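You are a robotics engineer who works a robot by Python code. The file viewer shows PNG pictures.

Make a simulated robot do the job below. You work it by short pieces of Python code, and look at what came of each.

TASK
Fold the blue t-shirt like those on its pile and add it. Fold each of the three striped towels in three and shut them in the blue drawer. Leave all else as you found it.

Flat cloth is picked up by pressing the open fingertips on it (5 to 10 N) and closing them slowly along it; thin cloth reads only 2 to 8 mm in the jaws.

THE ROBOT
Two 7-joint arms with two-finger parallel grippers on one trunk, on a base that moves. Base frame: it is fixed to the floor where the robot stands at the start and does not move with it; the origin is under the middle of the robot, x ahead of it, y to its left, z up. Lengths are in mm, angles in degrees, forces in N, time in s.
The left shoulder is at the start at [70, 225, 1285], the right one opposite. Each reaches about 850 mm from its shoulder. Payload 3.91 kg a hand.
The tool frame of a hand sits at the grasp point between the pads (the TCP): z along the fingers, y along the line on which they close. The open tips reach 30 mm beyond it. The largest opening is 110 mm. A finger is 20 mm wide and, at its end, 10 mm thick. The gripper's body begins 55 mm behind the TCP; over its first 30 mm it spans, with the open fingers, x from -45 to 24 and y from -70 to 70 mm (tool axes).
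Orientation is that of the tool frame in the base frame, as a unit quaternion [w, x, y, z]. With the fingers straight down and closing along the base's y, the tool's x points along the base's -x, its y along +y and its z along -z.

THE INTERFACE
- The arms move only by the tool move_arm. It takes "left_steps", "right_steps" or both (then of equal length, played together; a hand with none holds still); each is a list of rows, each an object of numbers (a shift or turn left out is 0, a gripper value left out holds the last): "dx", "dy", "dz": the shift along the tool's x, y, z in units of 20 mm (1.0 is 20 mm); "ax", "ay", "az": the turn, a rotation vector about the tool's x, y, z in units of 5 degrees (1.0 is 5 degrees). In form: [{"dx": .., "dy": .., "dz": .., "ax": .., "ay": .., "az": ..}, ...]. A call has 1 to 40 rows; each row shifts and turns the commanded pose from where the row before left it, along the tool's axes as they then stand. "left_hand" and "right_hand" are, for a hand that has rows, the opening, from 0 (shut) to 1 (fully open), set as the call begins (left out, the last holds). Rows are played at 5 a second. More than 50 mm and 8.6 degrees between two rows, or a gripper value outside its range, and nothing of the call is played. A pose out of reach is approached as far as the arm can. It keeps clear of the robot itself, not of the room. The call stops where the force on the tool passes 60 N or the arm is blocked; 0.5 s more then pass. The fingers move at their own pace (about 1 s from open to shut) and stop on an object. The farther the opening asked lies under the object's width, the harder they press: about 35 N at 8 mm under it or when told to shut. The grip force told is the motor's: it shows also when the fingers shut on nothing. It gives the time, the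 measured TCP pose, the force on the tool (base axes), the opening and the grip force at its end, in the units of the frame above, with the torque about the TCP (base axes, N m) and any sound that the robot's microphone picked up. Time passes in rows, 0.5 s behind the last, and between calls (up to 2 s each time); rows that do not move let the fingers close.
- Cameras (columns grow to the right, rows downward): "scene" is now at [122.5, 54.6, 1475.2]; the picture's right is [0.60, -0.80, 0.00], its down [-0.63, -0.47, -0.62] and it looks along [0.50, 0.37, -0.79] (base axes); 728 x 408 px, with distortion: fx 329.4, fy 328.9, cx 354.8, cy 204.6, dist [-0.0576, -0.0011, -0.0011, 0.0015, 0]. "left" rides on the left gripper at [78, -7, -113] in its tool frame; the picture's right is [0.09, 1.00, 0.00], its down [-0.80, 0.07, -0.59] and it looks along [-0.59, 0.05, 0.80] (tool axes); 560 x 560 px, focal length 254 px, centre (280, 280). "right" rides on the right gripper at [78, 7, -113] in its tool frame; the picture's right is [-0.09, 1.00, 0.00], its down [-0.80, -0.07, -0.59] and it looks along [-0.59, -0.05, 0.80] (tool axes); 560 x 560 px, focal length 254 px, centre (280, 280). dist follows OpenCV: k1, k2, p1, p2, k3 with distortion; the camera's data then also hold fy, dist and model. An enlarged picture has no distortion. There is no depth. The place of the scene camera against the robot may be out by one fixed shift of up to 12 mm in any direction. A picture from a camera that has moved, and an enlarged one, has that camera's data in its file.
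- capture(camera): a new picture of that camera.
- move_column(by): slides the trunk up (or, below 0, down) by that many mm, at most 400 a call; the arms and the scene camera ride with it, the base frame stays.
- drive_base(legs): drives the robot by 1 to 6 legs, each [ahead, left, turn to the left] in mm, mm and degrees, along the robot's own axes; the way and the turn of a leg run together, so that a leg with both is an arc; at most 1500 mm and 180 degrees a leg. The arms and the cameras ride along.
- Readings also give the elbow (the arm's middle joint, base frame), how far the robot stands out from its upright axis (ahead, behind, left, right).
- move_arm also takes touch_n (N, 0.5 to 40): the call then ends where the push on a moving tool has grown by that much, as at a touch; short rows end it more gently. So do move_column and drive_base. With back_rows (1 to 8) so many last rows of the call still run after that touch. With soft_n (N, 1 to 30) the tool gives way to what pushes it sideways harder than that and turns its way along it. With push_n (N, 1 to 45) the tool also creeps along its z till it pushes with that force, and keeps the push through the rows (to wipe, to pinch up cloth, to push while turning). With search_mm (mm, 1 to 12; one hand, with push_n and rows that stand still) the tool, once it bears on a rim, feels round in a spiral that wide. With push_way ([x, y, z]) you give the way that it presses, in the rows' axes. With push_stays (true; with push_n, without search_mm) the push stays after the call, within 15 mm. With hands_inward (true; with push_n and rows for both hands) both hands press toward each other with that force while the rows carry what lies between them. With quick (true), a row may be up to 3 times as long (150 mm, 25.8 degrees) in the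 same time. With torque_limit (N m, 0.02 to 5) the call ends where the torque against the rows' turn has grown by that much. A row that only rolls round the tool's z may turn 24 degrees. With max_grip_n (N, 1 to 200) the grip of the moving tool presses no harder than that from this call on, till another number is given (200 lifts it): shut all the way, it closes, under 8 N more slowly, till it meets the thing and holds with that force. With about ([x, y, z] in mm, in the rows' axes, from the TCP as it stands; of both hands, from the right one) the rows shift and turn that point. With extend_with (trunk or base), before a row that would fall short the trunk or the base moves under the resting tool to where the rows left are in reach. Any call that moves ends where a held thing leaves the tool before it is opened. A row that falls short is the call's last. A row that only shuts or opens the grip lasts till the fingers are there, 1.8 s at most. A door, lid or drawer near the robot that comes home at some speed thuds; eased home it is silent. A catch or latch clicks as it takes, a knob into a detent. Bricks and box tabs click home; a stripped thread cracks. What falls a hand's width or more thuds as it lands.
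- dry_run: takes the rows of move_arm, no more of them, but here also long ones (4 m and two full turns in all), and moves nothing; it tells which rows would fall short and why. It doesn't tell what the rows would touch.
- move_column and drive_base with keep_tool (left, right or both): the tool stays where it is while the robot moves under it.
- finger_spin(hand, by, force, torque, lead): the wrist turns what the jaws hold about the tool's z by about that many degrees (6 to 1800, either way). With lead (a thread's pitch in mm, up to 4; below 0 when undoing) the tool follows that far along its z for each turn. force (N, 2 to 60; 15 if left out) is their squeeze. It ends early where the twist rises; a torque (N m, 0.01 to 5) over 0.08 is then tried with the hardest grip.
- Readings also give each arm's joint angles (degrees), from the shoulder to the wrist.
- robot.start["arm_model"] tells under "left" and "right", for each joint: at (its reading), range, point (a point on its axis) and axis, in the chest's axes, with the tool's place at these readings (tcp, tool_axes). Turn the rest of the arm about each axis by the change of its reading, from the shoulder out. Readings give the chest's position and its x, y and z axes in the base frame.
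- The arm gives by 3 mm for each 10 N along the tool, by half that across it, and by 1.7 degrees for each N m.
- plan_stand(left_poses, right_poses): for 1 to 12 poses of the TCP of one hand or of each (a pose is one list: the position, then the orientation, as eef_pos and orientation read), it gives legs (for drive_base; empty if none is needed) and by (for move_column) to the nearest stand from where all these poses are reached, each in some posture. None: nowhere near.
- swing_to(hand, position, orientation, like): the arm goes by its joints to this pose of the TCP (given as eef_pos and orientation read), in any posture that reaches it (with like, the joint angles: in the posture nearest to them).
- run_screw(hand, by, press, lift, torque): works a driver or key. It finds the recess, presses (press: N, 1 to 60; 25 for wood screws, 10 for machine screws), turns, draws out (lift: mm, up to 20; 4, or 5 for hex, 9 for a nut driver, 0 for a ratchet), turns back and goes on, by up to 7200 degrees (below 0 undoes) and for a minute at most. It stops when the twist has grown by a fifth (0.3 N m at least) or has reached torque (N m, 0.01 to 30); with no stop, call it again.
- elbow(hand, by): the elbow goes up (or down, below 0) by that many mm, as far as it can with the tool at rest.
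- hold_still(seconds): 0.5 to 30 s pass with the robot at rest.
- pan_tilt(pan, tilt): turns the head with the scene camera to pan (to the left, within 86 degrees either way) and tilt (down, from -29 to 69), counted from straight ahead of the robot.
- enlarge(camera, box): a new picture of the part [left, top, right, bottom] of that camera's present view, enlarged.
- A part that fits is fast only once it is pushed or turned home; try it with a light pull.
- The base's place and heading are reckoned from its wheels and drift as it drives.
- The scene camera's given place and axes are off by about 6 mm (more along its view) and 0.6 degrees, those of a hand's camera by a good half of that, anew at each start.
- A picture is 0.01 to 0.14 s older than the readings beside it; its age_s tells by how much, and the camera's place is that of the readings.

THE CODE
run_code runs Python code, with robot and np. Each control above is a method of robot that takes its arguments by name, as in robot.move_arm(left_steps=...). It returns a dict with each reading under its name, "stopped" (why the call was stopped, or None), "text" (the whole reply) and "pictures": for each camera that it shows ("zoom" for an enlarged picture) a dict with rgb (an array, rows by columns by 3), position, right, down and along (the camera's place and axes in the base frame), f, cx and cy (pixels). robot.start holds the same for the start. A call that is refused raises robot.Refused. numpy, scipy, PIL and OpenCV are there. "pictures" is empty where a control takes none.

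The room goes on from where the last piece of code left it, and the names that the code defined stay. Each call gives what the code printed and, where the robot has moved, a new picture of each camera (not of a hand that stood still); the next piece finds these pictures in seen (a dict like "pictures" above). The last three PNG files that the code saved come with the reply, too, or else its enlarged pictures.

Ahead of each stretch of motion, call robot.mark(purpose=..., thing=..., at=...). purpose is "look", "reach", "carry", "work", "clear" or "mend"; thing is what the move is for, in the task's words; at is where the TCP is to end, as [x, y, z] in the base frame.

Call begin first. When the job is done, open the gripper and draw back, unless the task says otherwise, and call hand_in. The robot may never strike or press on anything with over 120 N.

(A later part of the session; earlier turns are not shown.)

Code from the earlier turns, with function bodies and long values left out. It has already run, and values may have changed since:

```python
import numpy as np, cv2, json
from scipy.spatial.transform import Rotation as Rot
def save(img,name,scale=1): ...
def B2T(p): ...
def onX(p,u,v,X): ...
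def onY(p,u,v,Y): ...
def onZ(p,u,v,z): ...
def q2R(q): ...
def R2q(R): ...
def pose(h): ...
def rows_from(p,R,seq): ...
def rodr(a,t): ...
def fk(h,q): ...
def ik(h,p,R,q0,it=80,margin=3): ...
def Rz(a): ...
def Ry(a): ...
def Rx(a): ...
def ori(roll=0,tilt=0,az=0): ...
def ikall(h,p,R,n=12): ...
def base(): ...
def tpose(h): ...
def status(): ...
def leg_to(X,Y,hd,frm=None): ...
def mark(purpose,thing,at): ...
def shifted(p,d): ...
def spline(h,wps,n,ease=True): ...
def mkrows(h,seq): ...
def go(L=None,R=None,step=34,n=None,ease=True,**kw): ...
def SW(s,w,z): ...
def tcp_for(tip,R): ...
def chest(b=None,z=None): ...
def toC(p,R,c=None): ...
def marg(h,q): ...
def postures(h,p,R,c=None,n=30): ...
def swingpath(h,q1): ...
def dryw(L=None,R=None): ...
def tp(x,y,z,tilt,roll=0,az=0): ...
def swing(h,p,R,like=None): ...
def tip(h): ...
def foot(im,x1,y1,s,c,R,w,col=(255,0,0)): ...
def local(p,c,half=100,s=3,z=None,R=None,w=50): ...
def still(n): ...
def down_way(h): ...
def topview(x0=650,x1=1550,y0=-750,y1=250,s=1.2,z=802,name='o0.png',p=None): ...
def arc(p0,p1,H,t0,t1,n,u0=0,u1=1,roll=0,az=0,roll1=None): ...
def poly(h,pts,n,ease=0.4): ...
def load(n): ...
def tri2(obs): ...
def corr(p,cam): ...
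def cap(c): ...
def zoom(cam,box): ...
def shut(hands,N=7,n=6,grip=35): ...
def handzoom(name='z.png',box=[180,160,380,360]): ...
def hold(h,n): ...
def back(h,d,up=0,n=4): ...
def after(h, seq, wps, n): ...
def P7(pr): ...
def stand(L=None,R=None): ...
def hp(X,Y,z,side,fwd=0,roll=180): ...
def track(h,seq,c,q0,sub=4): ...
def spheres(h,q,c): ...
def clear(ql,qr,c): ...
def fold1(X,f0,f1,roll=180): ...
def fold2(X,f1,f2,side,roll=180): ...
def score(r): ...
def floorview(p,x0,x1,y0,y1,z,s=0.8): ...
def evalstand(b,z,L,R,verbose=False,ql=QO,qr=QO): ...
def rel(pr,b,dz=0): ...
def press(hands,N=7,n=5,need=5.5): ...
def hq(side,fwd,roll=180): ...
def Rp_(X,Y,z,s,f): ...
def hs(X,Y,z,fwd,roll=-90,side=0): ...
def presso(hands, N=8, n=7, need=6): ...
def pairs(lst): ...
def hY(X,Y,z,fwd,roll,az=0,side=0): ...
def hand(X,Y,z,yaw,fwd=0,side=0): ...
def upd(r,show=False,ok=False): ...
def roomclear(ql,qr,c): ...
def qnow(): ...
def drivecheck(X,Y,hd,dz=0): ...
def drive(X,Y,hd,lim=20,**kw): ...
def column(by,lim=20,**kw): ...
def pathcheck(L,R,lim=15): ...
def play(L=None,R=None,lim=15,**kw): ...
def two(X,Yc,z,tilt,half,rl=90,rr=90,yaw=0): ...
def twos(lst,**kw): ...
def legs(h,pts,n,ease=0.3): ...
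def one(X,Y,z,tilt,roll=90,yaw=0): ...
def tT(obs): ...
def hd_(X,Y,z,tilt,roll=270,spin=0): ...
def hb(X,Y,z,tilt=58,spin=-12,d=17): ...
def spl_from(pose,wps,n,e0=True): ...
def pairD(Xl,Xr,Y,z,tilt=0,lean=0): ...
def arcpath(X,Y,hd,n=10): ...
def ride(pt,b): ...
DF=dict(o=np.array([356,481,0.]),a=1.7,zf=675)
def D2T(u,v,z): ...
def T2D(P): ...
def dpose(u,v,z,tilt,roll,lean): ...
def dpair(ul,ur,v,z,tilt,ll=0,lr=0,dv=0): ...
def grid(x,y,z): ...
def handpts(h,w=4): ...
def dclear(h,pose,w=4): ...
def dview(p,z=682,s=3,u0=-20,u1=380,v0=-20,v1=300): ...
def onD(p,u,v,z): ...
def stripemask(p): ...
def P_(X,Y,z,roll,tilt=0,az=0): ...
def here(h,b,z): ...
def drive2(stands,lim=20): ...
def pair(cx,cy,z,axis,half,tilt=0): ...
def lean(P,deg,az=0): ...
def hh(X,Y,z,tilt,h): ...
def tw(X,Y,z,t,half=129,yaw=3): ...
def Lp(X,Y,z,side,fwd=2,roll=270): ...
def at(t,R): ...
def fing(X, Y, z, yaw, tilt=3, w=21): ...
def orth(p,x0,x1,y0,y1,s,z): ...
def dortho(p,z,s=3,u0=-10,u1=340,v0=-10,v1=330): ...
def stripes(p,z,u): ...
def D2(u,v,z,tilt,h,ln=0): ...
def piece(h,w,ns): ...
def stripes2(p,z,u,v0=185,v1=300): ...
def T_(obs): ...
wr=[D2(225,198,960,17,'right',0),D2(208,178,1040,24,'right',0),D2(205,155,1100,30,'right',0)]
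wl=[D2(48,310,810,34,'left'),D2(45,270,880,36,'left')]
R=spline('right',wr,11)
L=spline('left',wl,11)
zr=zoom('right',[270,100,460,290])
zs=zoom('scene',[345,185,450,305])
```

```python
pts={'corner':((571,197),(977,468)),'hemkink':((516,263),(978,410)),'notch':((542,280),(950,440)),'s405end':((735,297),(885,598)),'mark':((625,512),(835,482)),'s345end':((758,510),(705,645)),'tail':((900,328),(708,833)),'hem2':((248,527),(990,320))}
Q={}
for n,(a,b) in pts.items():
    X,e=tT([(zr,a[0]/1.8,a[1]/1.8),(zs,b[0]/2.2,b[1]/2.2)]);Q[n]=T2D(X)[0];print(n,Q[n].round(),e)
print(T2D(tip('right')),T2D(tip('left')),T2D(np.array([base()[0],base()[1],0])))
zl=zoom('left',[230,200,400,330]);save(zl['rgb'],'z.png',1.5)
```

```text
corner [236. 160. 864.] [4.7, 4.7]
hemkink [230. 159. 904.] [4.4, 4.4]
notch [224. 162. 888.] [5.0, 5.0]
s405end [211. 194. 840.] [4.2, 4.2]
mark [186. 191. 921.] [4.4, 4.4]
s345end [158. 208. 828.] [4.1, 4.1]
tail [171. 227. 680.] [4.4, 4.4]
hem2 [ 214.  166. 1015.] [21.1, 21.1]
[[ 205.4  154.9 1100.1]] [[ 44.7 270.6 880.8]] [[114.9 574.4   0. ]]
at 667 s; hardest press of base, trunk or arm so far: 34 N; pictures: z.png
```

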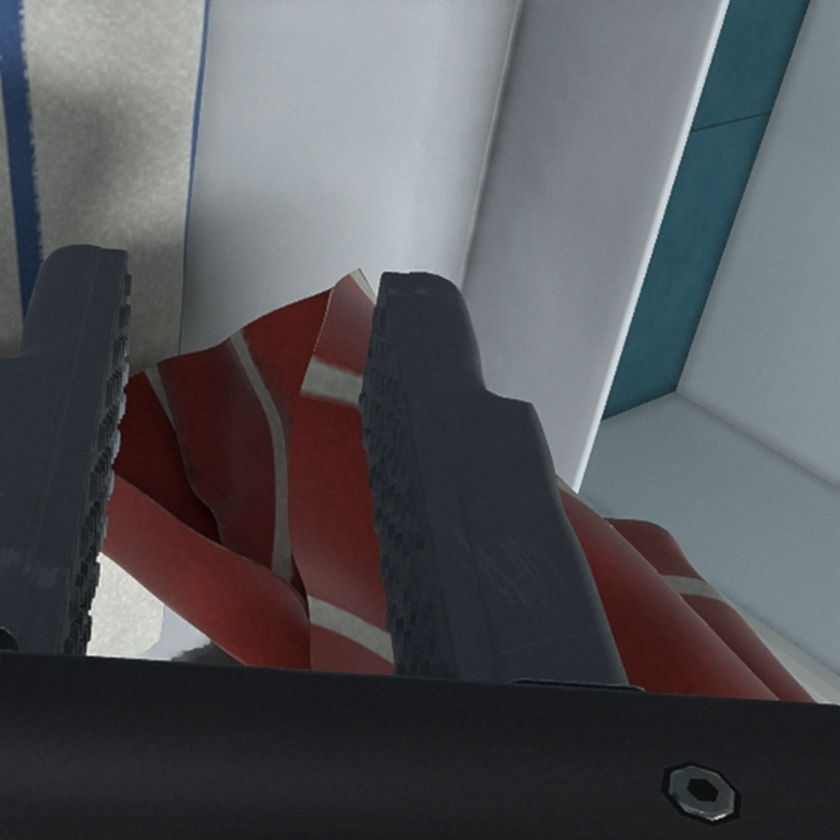

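```python
am=robot.start['arm_model']['right']
print([j['range'] for j in (am['joints'] if isinstance(am,dict) and 'joints' in am else am if isinstance(am,list) else [v for v in am.values() if isinstance(v,dict) and 'range' in v])])
def DP(u,v,z,roll,tilt,az=0):
    R=Rz(90+DF['a'])@ori(roll,tilt,az);return at(np.array(D2T(u,v,z)).ravel(),R)
a=DP(205,155,1100,90,30);print(a[0],tpose('right')[0],np.degrees(Rot.from_matrix(a[1].T@tpose('right')[1]).magnitude()))
for (u,v,z,t,az) in ((215,90,1190,40,0),(215,70,1190,35,0),(215,60,1190,50,0),(215,60,1150,25,0)):
    w=[DP((205+u)/2,(155+v)/2,(1100+z)/2+20,45,(30+t)/2+8,az),DP(u,v,z,-10,t+8,az),DP(u,v,z,-85,t,az)]
    print(u,v,z,t,az);dryw(R=spline('right',w,32))
```

```text
[]
[ 576.1  319.7 1126. ] [ 576.5  319.7 1126. ] 0.32056179082703856
215 90 1190 40 0
DRY: right hand would fall short: row 5, 6, 7, 8, 9, 10, 11, 12, 13, 14, 15, 16, 17, 18, 19, 20, 21, 22, 23, 24, 25, 26, 27, 28, 29, 30, 31, 32 (row 5: the arm would meet the robot's body; short by 7.0 mm and 4.0 degrees; another posture of the arm reaches the last pose; with extend_with the robot looks for a place from which the rows are in reach)
215 70 1190 35 0
DRY: right hand would fall short: row 5, 6, 7, 8, 9, 10, 11, 12, 13, 14, 15, 16, 17, 18, 19, 20, 21, 22, 23, 24, 25, 26, 27, 28, 29, 30, 31, 32 (row 5: the arm would meet the robot's body; short by 7.0 mm and 4.0 degrees; another posture of the arm reaches the last pose; with extend_with the robot looks for a place from which the rows are in reach)
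215 60 1190 50 0
DRY: right hand would fall short: row 6, 7, 8, 9, 10, 11, 12, 13, 14, 15, 16, 17, 18, 19, 20, 21, 22, 23, 24, 25, 26, 27, 28, 29, 30, 31, 32 (row 6: the arm would meet the robot's body; short by 8.0 mm and 5.0 degrees; another posture of the arm reaches the last pose; with extend_with the robot looks for a place from which the rows are in reach)
215 60 1150 25 0
DRY: right hand would fall short: row 5, 6, 7, 8, 9, 10, 11, 12, 13, 14, 15, 16, 17, 18, 19, 20, 21, 22, 23, 24, 25, 26, 27, 28, 29, 30, 31, 32 (row 5: the arm would meet the robot's body; short by 5.0 mm and 3.0 degrees; another posture of the arm reaches the last pose; with extend_with the robot looks for a place from which the rows are in reach)
at 667 s; hardest press of base, trunk or arm so far: 34 N; pictures: scene
```

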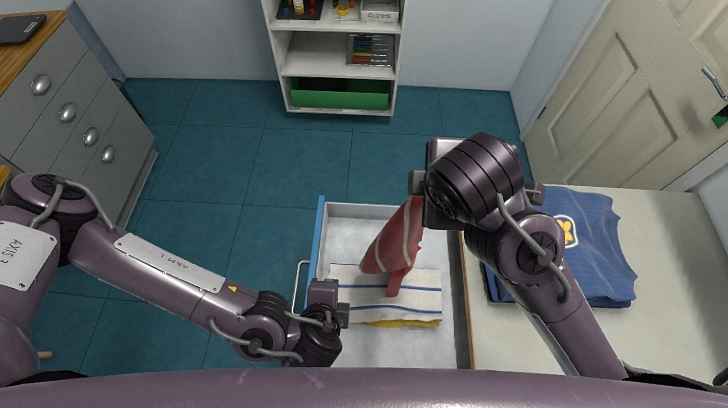

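```python
def short(L=None,R=None):
    a={}
    if L is not None:a['left_steps']=mkrows('left',L)
    if R is not None:a['right_steps']=mkrows('right',R)
    t=robot.dry_run(**a)['text'];return 'OK' if 'every row' in t else t[:170]
for (u,v,z,t,az,t2) in ((215,20,1150,45,15,40),(215,20,1150,55,15,40),(215,-30,1180,50,15,40),(215,50,1120,50,20,35),(215,50,1120,58,25,35),(215,-30,1150,40,20,35)):
    w=[DP(u,v,z,80,t,az),DP(u,v,z,20,t,az),DP(u,v,z,-30,t,az),DP(u,v,z,-75,t2,az)]
    print((u,v,z,t,az,t2),short(R=spline('right',w,38)))
print(str(robot.start['arm_model']['right'])[:900])
```

```text
(215, 20, 1150, 45, 15, 40) OK
(215, 20, 1150, 55, 15, 40) OK
(215, -30, 1180, 50, 15, 40) OK
(215, 50, 1120, 50, 20, 35) right hand would fall short: row 8 (row 8: the arm would meet the robot's body; short by 0.0 mm and 4.0 degrees; another posture of the arm reaches the last pose; with ex
(215, 50, 1120, 58, 25, 35) right hand would fall short: row 7, 8, 9 (row 7: the arm would meet the robot's body; short by 10.0 mm and 5.0 degrees; another posture of the arm reaches the last pose; 
(215, -30, 1150, 40, 20, 35) OK
{'at': [6.27, -2.83, -41.24, 107.16, 4.96, -113.72, 36.79], 'range': [[-66.0, 170.0], [-23.0, 147.0], [-147.0, 147.0], [2.0, 144.0], [-84.0, 84.0], [-115.0, 115.0], [-172.0, 172.0]], 'point': [[67.3, -157.6, 0.0], [67.3, -227.6, -0.1], [77.3, -223.0, -89.5], [115.5, -199.0, -295.5], [315.2, -19.3, -198.4], [370.1, 21.7, -167.9], [370.3, 21.9, -222.9]], 'axis': [[0.0, -1.0, -0.002], [-0.9938, 0.0002, -0.1112], [0.1111, 0.0514, -0.9925], [0.6593, -0.7511, 0.0349], [0.3255, 0.2433, -0.9137], [0.5982, -0.8014, -0.0002], [0.0035, 0.0029, -1.0]], 'slides': [False, False, False, False, False, False, False], 'tcp': [370.8, 22.3, -357.9], 'tool_axes': [[-1.0, 0.0009, -0.0034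], [0.0009, 1.0, 0.0029], [0.0035, 0.0029, -1.0]]}
at 667 s; hardest press of base, trunk or arm so far: 34 N; pictures: scene
```

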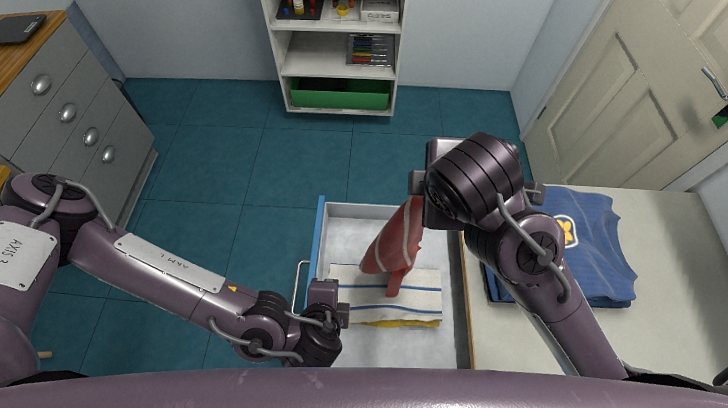

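```python
best=None
for (u,v,z,t,az,t2) in ((215,20,1200,48,12,40),(215,0,1200,50,12,42),(215,-20,1200,52,12,44),(215,0,1180,48,12,42)):
    w=[DP(210,90,(1100+z)/2+20,88,t-6,az/2),DP(u,v,z,72,t,az),DP(u,v,z,20,t,az),DP(u,v,z,-30,t,az),DP(u,v,z,-75,t2,az)]
    R=spline('right',w,30);s=short(R=R);print((u,v,z,t,az,t2),s)
    if s=='OK': best=w;break
if best:
    mark('mend','red striped towel: top flap',best[-1][0])
    r=play(R=R)
    pl=cap('left');pr=cap('right');ps=cap('scene')
    zs=zoom('scene',[320,90,470,270]);save(zs['rgb'],'z2.png',2)
```

```text
(215, 20, 1200, 48, 12, 40) OK
t 673.8 base(T) [505.9 -88.6  96.2] chest z 1369.5 head [0.0, 59.9]
  left [421.6 194.2 904.9] z [-0.03, 0.59, -0.81] x [-1.0, -0.05, -0.0] w 30.4 gf 0.1 F [-2.3  0.4  1.9] q [59, 30, -128, 120, -1, -81, 30] elb [ 116.  160. 1221.]
  right [ 583.4  451.  1222.3] z [-0.16, 0.62, -0.77] x [-0.96, -0.29, -0.03] w 2.5 gf 34.7 F [ 0.3 -1.5 -2.2] q [31, 20, -35, 123, 55, -108, 66] elb [ 794.  174. 1134.]
at 676 s; hardest press of base, trunk or arm so far: 34 N; pictures: scene, right, z2.png
```

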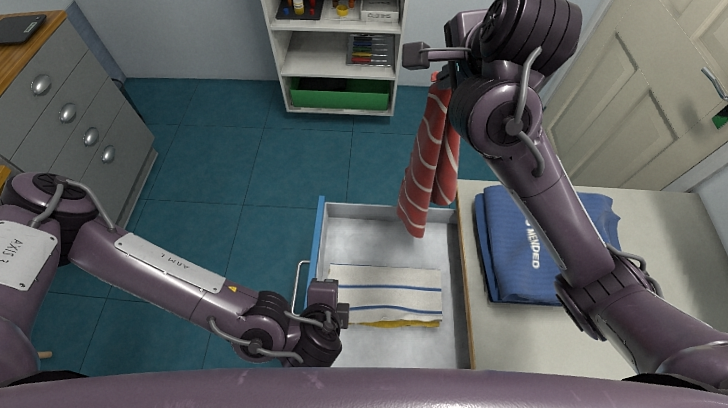

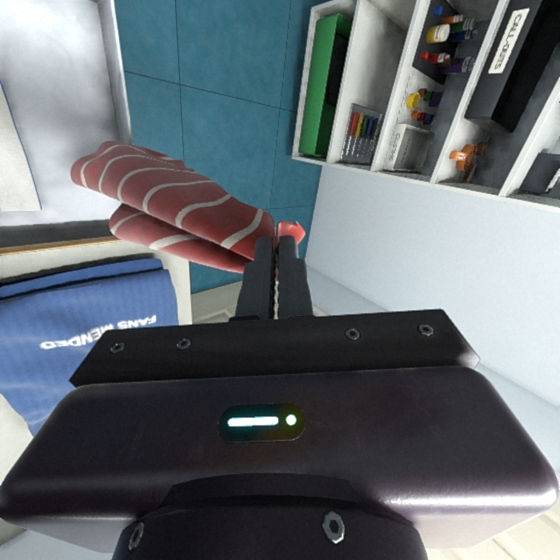

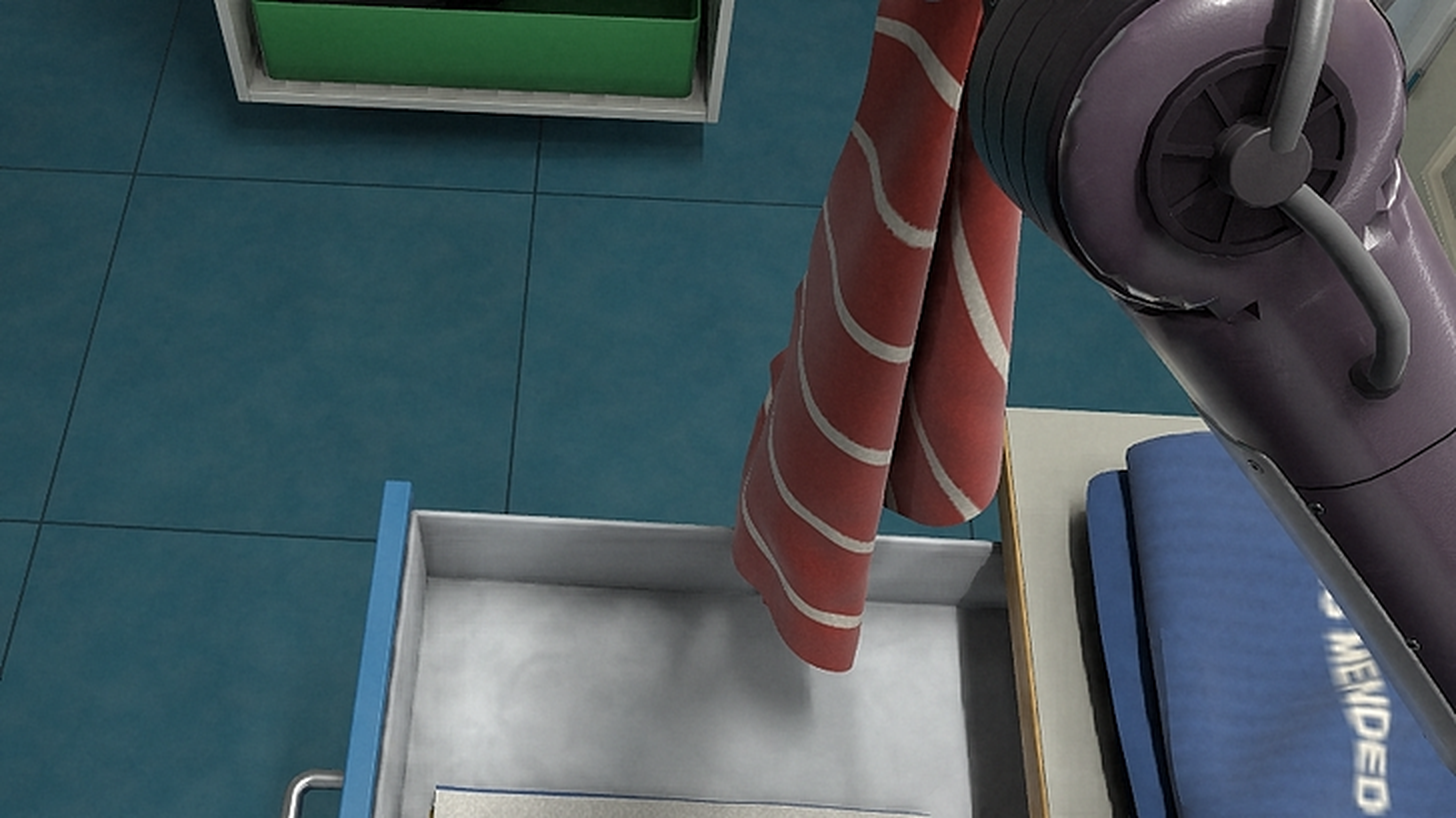

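```python
wl=[DP(35,150,960,270,40,-40),DP(45,10,1010,270,55,-85)]
L=spline('left',wl,14);s=short(L=L);print(s)
if s=='OK':
    mark('mend','red striped towel: free corner',wl[-1][0])
    r=play(L=L,lg=50/110)
    pl=cap('left');pr=cap('right');ps=cap('scene')
    save(pl['rgb'],'z.png',1.8)
```

```text
OK
t 679.6 base(T) [505.9 -88.6  96.2] chest z 1368.6 head [0.0, 59.9]
  left [ 384.4  468.1 1028. ] z [0.82, 0.11, -0.57] x [-0.57, 0.01, -0.82] w 50.4 gf 0.1 F [0.7 2.1 1.9] q [75, 39, -100, 75, -30, 36, 43] elb [  77.  170. 1302.]
  right [ 583.1  451.2 1222.2] z [-0.16, 0.62, -0.77] x [-0.96, -0.29, -0.03] w 2.5 gf 35.1 F [ 0.2 -1.7 -2.7] q [31, 20, -35, 123, 55, -109, 66] elb [ 795.  175. 1133.]
at 680 s; hardest press of base, trunk or arm so far: 34 N; pictures: scene, left, z.png
```

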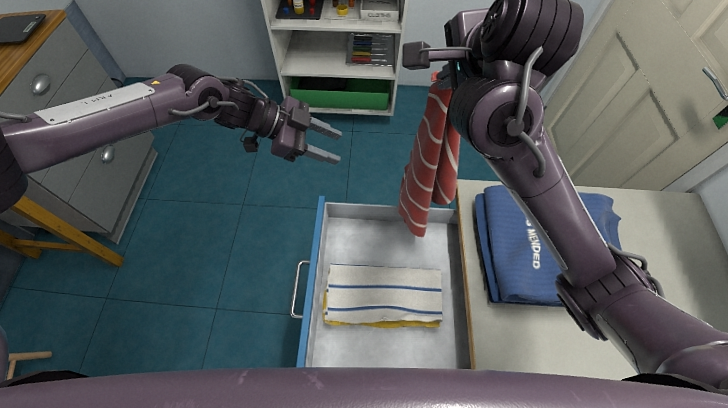

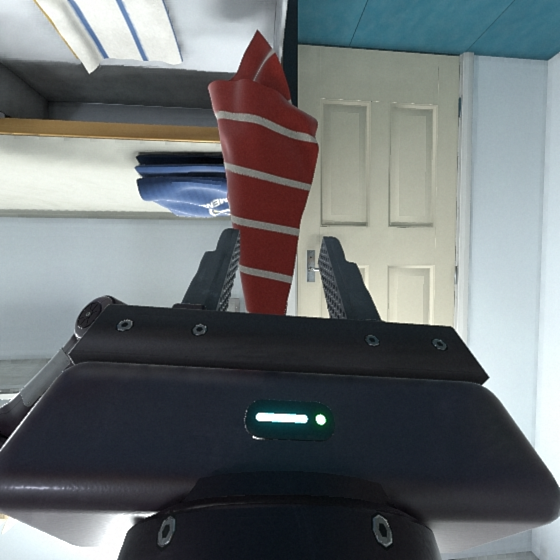

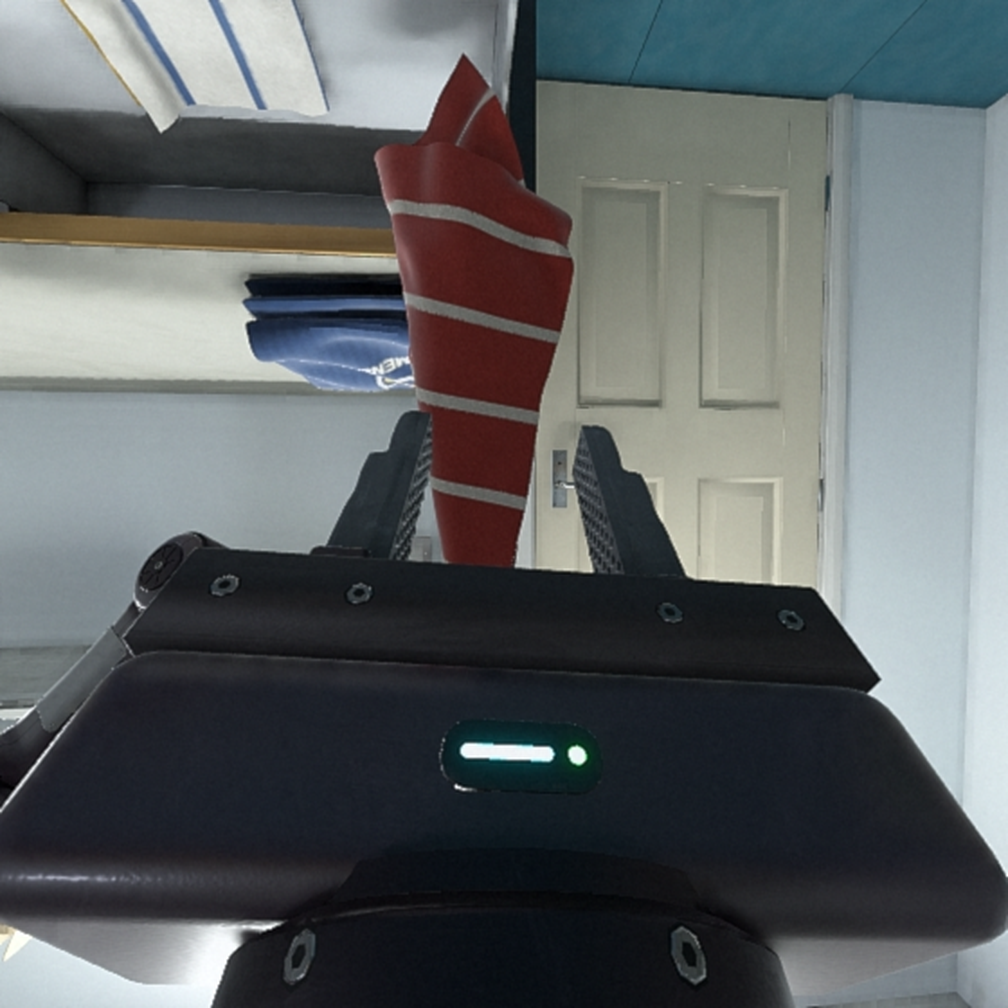

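```python
w=[DP(215,20,1200,-20,47,12)]
R=spline('right',w,9);s=short(R=R);print(s)
if s=='OK':
    mark('mend','red striped towel: free corner',w[-1][0])
    r=play(R=R+[R[-1]]*3)
    pl=cap('left');pr=cap('right');ps=cap('scene')
    zl=zoom('left',[130,20,430,320]);save(zl['rgb'],'z.png',1.6)
    zs=zoom('scene',[320,70,470,250]);save(zs['rgb'],'z2.png',2)
```

```text
OK
t 682.1 base(T) [505.9 -88.6  96.2] chest z 1368.6 head [0.0, 59.9]
  left [ 383.5  467.7 1027.6] z [0.81, 0.12, -0.57] x [-0.57, 0.01, -0.82] w 50.4 gf 0.1 F [0.8 3.  3.2] q [75, 39, -100, 75, -30, 36, 43] elb [  76.  169. 1302.]
  right [ 584.1  448.6 1220.9] z [-0.19, 0.71, -0.68] x [-0.37, -0.69, -0.62] w 2.5 gf 35.0 F [-0.8 -2.1 -2.6] q [20, 14, -27, 128, 41, -97, 16] elb [ 772.  127. 1100.]
at 683 s; hardest press of base, trunk or arm so far: 34 N; pictures: scene, right, z.png, z2.png
```

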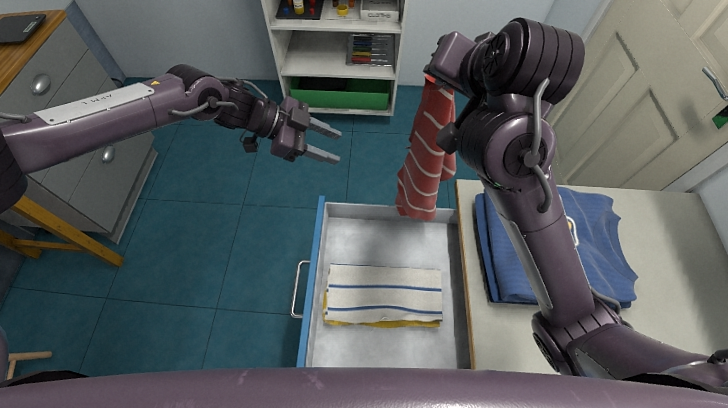

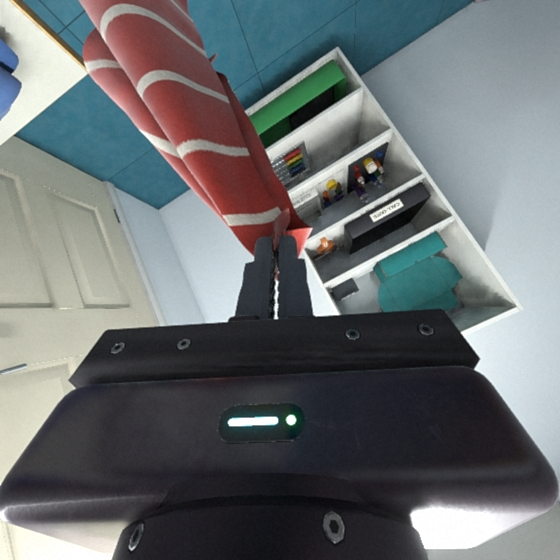

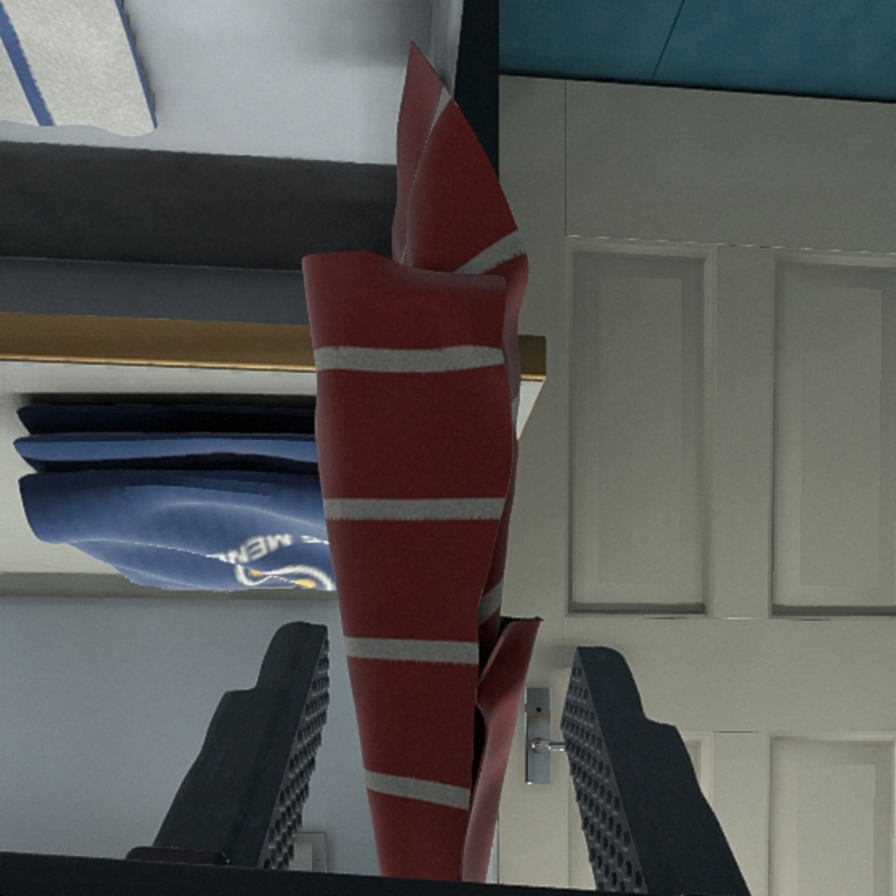

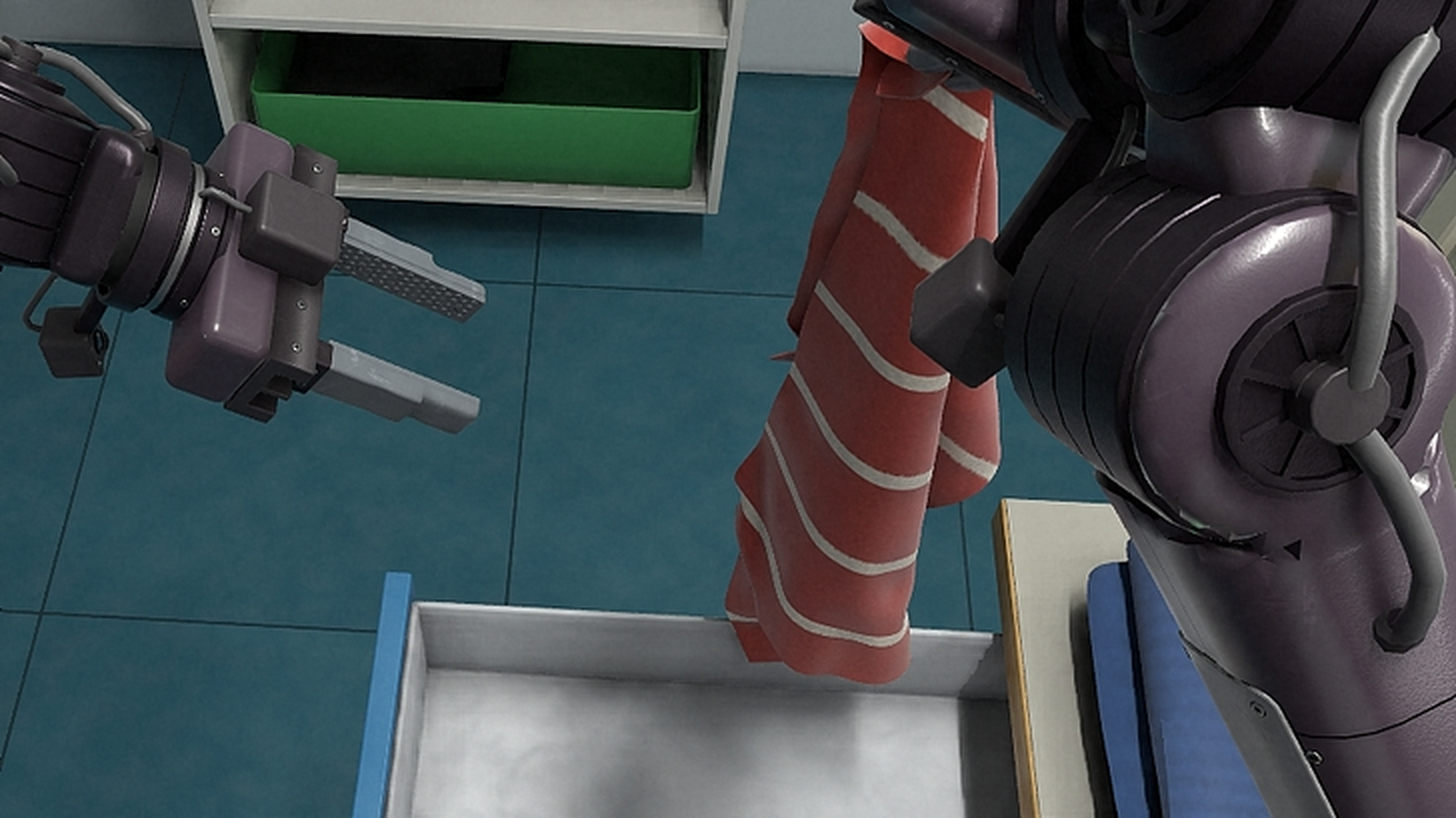

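```python
zr=zoom('right',[160,20,280,140]);zl2=zoom('left',[255,195,335,275]);zs2=zoom('scene',[370,120,420,170])
save(np.hstack([zl2['rgb'],zr['rgb']]),'z.png',1.4);save(zs2['rgb'],'z2.png',1.6)
print('corner',T_([(zl,541/1.6,621/1.6),(zs,770/2,358/2)]),T_([(zl,541/1.6,621/1.6),(pr,215,55)]))
print('kink',T_([(zl,478/1.6,705/1.6),(zs,790/2,322/2)]))
print('lip stripe',T_([(zl,479/1.6,653/1.6),(zs,792/2,368/2)]),T_([(zl,469/1.6,798/1.6),(zs,818/2,286/2)]))
print('lip corner',T_([(zl,504/1.6,277/1.6),(zs,736/2,482/2)]))
print(T2D(B2T(np.array(pl['position']))))
```

```text
corner ([189.4, -37.3, 970.0], [4.3, 4.3]) ([186.3, -38.0, 971.9], [2.4, 2.4])
kink ([193.3, -17.5, 1008.7], [3.2, 3.2])
lip stripe ([197.9, -15.4, 984.1], [1.0, 1.0]) ([200.6, -11.8, 1045.2], [0.3, 0.3])
lip corner ([183.5, -31.8, 846.0], [9.1, 9.1])
[[-117.5   24.9 1026.2]]
at 683 s; hardest press of base, trunk or arm so far: 34 N; pictures: z.png, z2.png
```

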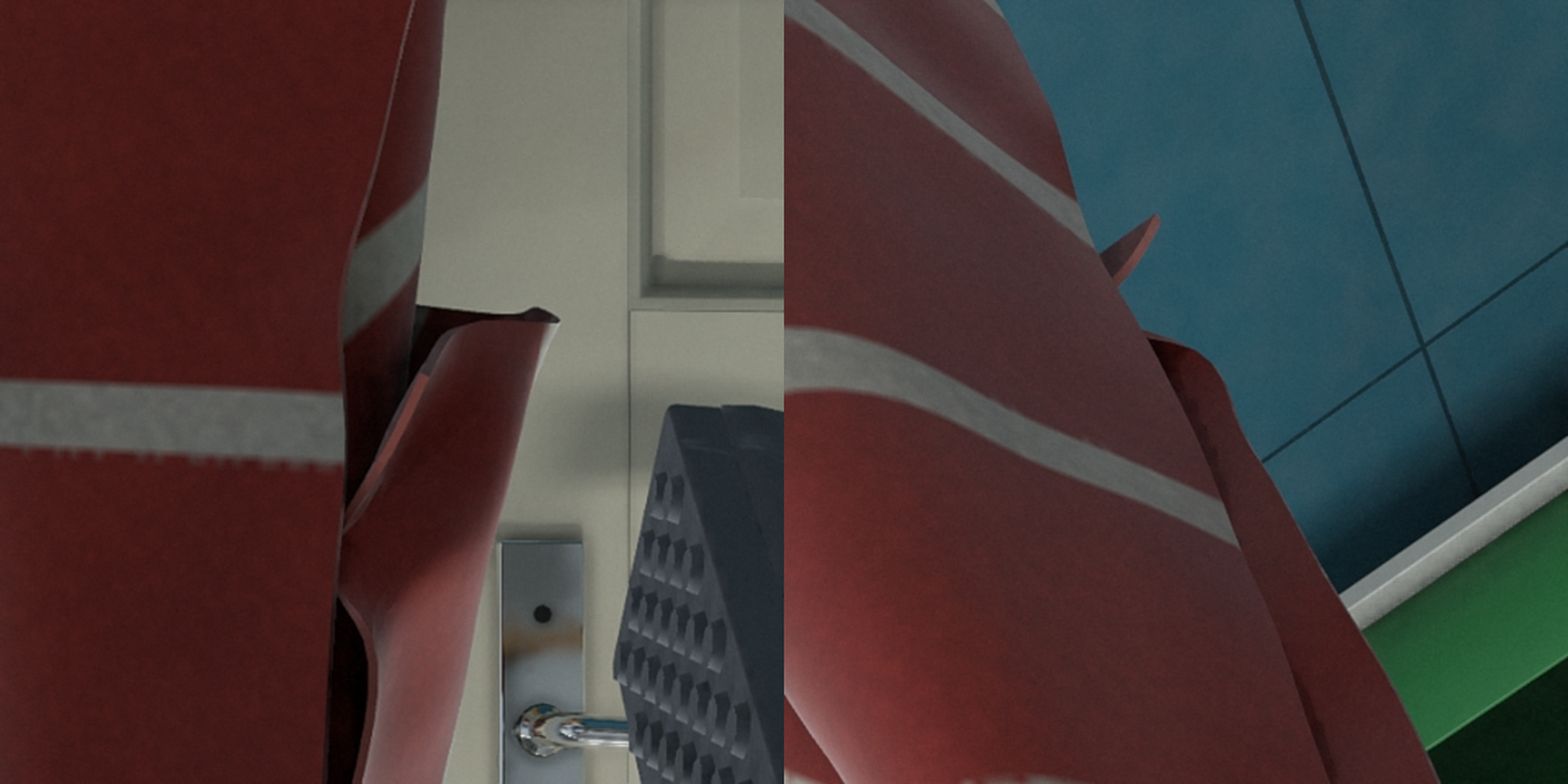

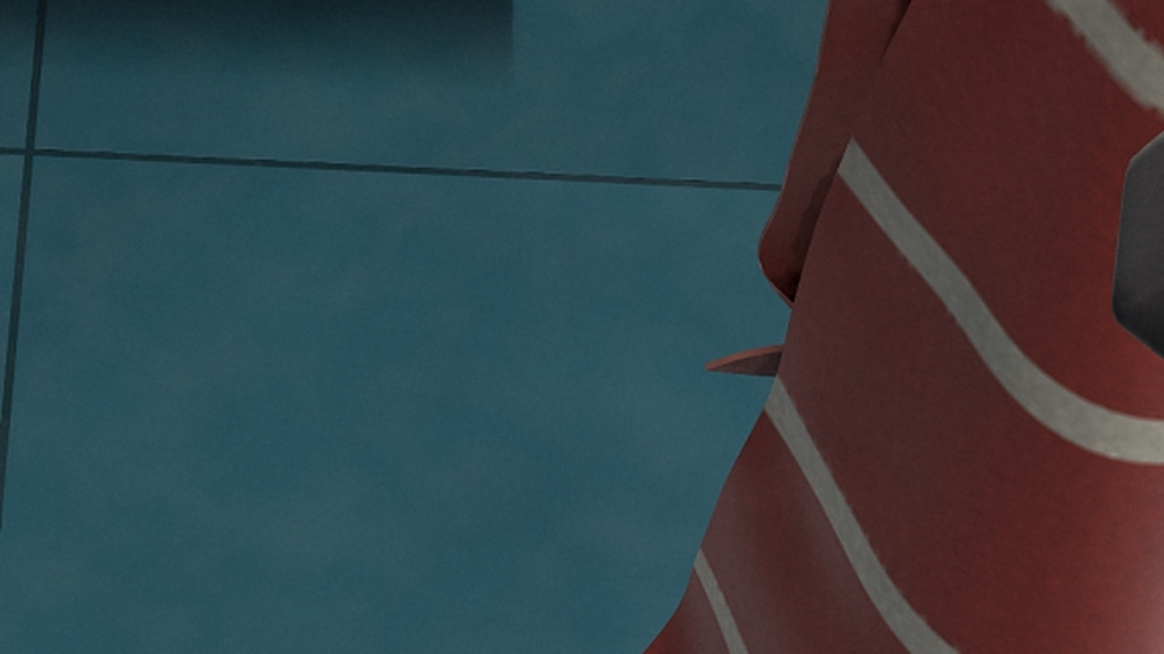

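```python
k=1.4
print('corner',T_([(zl2,428/k,375/k),(zr,374/k,214/k)]),T_([(zl2,428/k,375/k),(zs2,706/1.6,368/1.6)]),T_([(zr,374/k,214/k),(zs2,706/1.6,368/1.6)]))
print('kink',T_([(zl2,372/k,645/k),(zr,425/k,360/k)]),T_([(zl2,372/k,645/k),(zs2,760/1.6,255/1.6)]))
print('lip stripe',T_([(zl2,343/k,428/k),(zr,298/k,230/k)]))
def onU(p,x,y,u):
    C=T2D(B2T(np.array(p['position'])))[0];q=T2D(onZ(p,x,y,900))[0];d=q-C;return (C+d*(u-C[0])/d[0]).round(1)
for u in (200,220,240): print(u,'rim',onU(zl2,558/k,320/k,u),'side edge',onU(zl2,450/k,328/k,u),'notch',onU(zl2,345/k,535/k,u))
```

```text
corner ([184.0, -25.7, 981.1], [1.7, 1.7]) ([187.2, -24.5, 979.3], [0.6, 0.6]) ([185.3, -20.0, 987.5], [2.6, 2.6])
kink ([188.3, -19.8, 1014.2], [2.4, 2.4]) ([191.4, -18.9, 1013.0], [0.6, 0.6])
lip stripe ([194.9, -17.0, 986.3], [2.0, 2.0])
200 rim [200.  -43.9 970.5] side edge [200.  -29.9 971.6] notch [200.  -16.2 998.1]
220 rim [220.  -48.3 967. ] side edge [220.  -33.3 968.2] notch [220.  -18.8 996.4]
240 rim [240.  -52.6 963.5] side edge [240.  -36.8 964.8] notch [240.  -21.4 994.6]
at 683 s; hardest press of base, trunk or arm so far: 34 N; pictures: none, as the robot has not moved
```

```python
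w=[DP(215,20,1200,12,47,12)]
R=spline('right',w,7);L=spline('left',[DP(120,-5,1005,270,62,-88)],7);s=short(L,R);print(s)
if s=='OK':
    mark('mend','red striped towel: free corner',L[-1][0])
    r=play(L+[L[-1]]*3,R+[R[-1]]*3,lg=36/110)
    pl=cap('left');pr=cap('right');ps=cap('scene')
    zl=zoom('left',[180,110,380,310]);save(zl['rgb'],'z.png',1.6)
    zs=zoom('scene',[350,100,450,200]);save(zs['rgb'],'z2.png',2)
```

```text
OK
t 685.8 base(T) [505.9 -88.6  96.2] chest z 1369.3 head [0.0, 59.9]
  left [ 456.9  488.3 1018.9] z [0.88, 0.08, -0.48] x [-0.48, -0.01, -0.88] w 36.4 gf 0.0 F [-1.1  2.8  3.6] q [70, 26, -96, 63, -28, 40, 45] elb [ 131.  199. 1274.]
  right [ 584.2  448.7 1220.6] z [-0.19, 0.71, -0.68] x [0.17, -0.66, -0.73] w 2.5 gf 34.8 F [-0.5 -1.2 -0.7] q [14, 5, -17, 129, 14, -95, -2] elb [ 733.   97. 1084.]
at 688 s; hardest press of base, trunk or arm so far: 34 N; pictures: scene, right, left, z.png, z2.png
```

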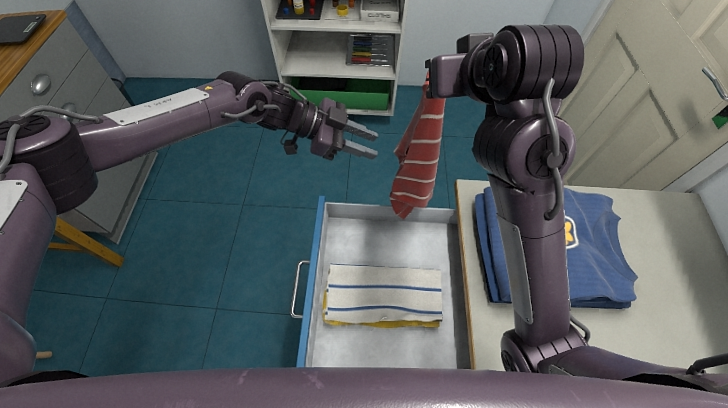

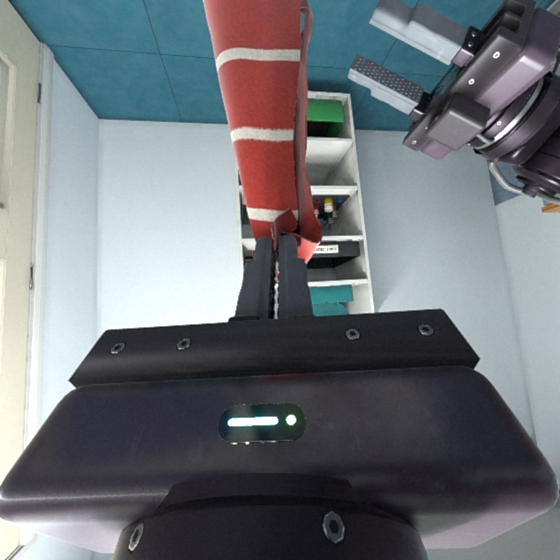

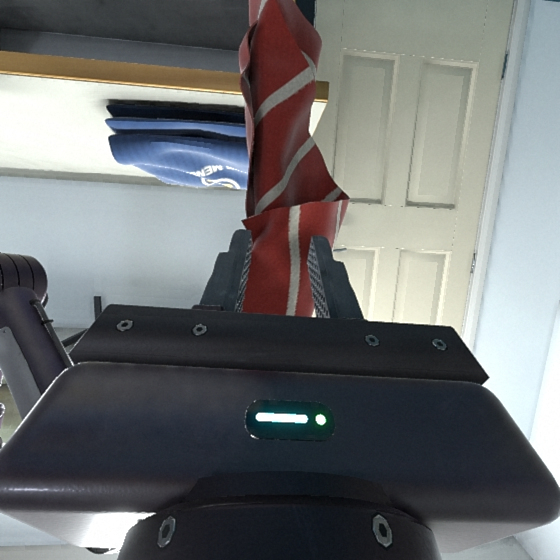

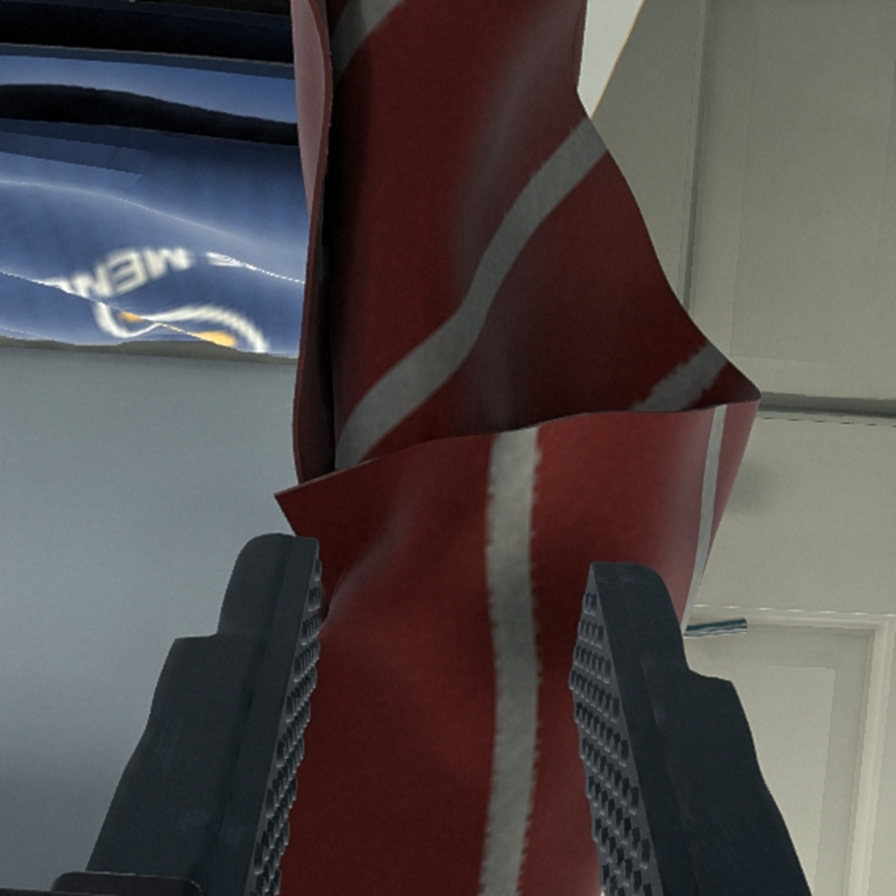

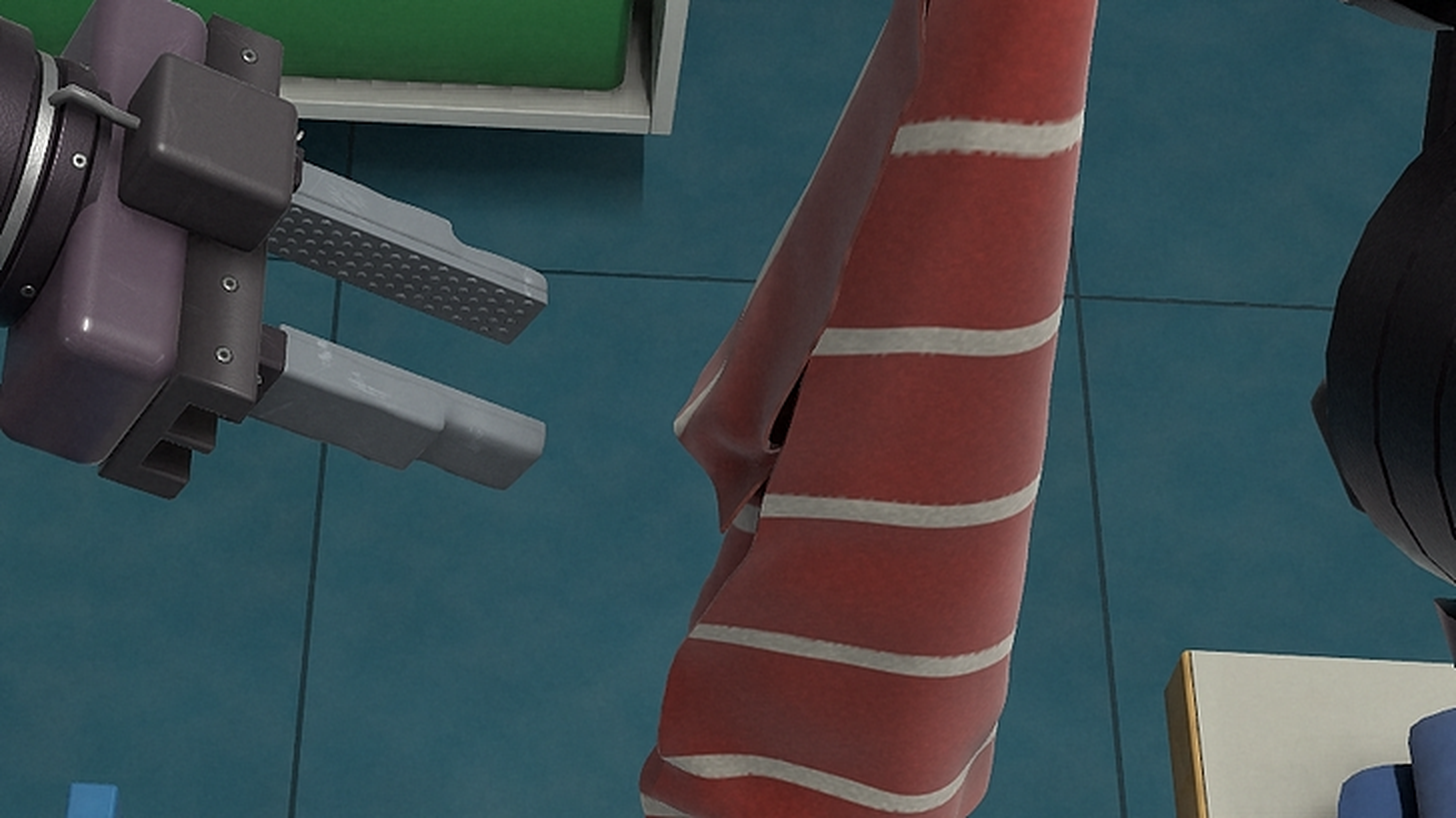

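```python
print('corner',T_([(zl,275/1.6,495/1.6),(zs,724/2,531/2)]))
print('s405',T_([(zl,518/1.6,430/1.6),(zs,677/2,432/2)]))
print('notch',T_([(zl,330/1.6,612/1.6),(zs,772/2,452/2)]))
print('lip',T_([(zl,297/1.6,440/1.6),(zs,752/2,555/2)]))
for u in (175,190,205,230): print(u,[onU(zl,x/1.6,y/1.6,u).tolist() for x,y in ((400,448),(620,412),(760,400),(590,130))])
zr=zoom('right',[230,0,350,120]);save(zr['rgb'],'z.png',1.4)
def PZX(u,v,z,zd,xd):
    # tip at u,v,z; finger direction zd and camera side xd given as (u,v,z) vectors
    f=lambda d: np.array(D2T(d[0],d[1],d[2])).ravel()-np.array(D2T(0,0,0)).ravel()
    zz=f(zd);zz/=np.linalg.norm(zz);xx=f(xd);xx-=zz*(xx@zz);xx/=np.linalg.norm(xx)
    return at(np.array(D2T(u,v,z)).ravel(),np.c_[xx,np.cross(zz,xx),zz])
for el in (20,30,40):
    e=np.radians(el)
    for yw in (0,20):
        y=np.radians(yw);zd=[np.cos(e)*np.cos(y),-np.cos(e)*np.sin(y),np.sin(e)]
        w=[PZX(110,-3,975,[1,-0.1,-0.1],[0,0.7,-0.7]),PZX(150,0,945,zd,[0,1,0]),PZX(190,-3,985,zd,[0,1,0])]
        print(el,yw,short(L=spline('left',w,22)),dclear('left',w[1],50))
```

```text
corner ([176.1, 25.2, 984.3], [0.6, 0.6])
s405 ([165.0, -18.0, 971.4], [1.0, 1.0])
notch ([185.9, 14.9, 1005.4], [0.8, 0.8])
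lip ([185.2, 22.8, 972.4], [1.4, 1.4])
175 [[175.0, 1.9, 975.0], [175.0, -38.8, 966.2], [175.0, -65.2, 962.5], [175.0, -29.9, 917.4]]
190 [[190.0, 1.7, 973.1], [190.0, -41.8, 963.7], [190.0, -70.1, 959.7], [190.0, -32.3, 911.6]]
205 [[205.0, 1.5, 971.2], [205.0, -44.9, 961.2], [205.0, -74.9, 956.9], [205.0, -34.8, 905.7]]
230 [[230.0, 1.1, 968.0], [230.0, -49.9, 957.0], [230.0, -83.0, 952.3], [230.0, -38.8, 895.9]]
20 0 left hand would fall short: row 14, 15, 16, 17, 18, 19 (row 14: the arm is stretched; short by 8.0 mm and 6.0 degrees; the last pose is in reach with the trunk moved by - {}
20 20 left hand would fall short: row 15, 16, 17, 18 (row 15: joint 4 at its end (1 is at the shoulder); short by 4.0 mm and 2.0 degrees; another posture of the arm reaches the {}
30 0 left hand would fall short: row 13, 14, 15, 16, 17, 18, 19, 20 (row 13: the arm is stretched; short by 8.0 mm and 7.0 degrees; the last pose is in reach with the trunk mo {'front': 18, 'far': 30}
30 20 left hand would fall short: row 13, 14, 15, 16, 17, 18, 19, 20 (row 13: the arm is stretched; short by 4.0 mm and 3.0 degrees; the last pose is in reach with the trunk mo {'front': 11, 'far': 30}
40 0 left hand would fall short: row 12, 13, 14, 15, 16, 17, 18, 19, 20 (row 12: the arm is stretched; short by 6.0 mm and 5.0 degrees; the last pose is in reach with the trun {'front': 14, 'far': 0}
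40 20 left hand would fall short: row 12, 13, 14, 15, 16, 17, 18, 19, 20 (row 12: the arm is stretched; short by 5.0 mm and 4.0 degrees; the last pose is in reach with the trun {'front': 15, 'far': 9}
at 688 s; hardest press of base, trunk or arm so far: 34 N; pictures: scene, z.png
```

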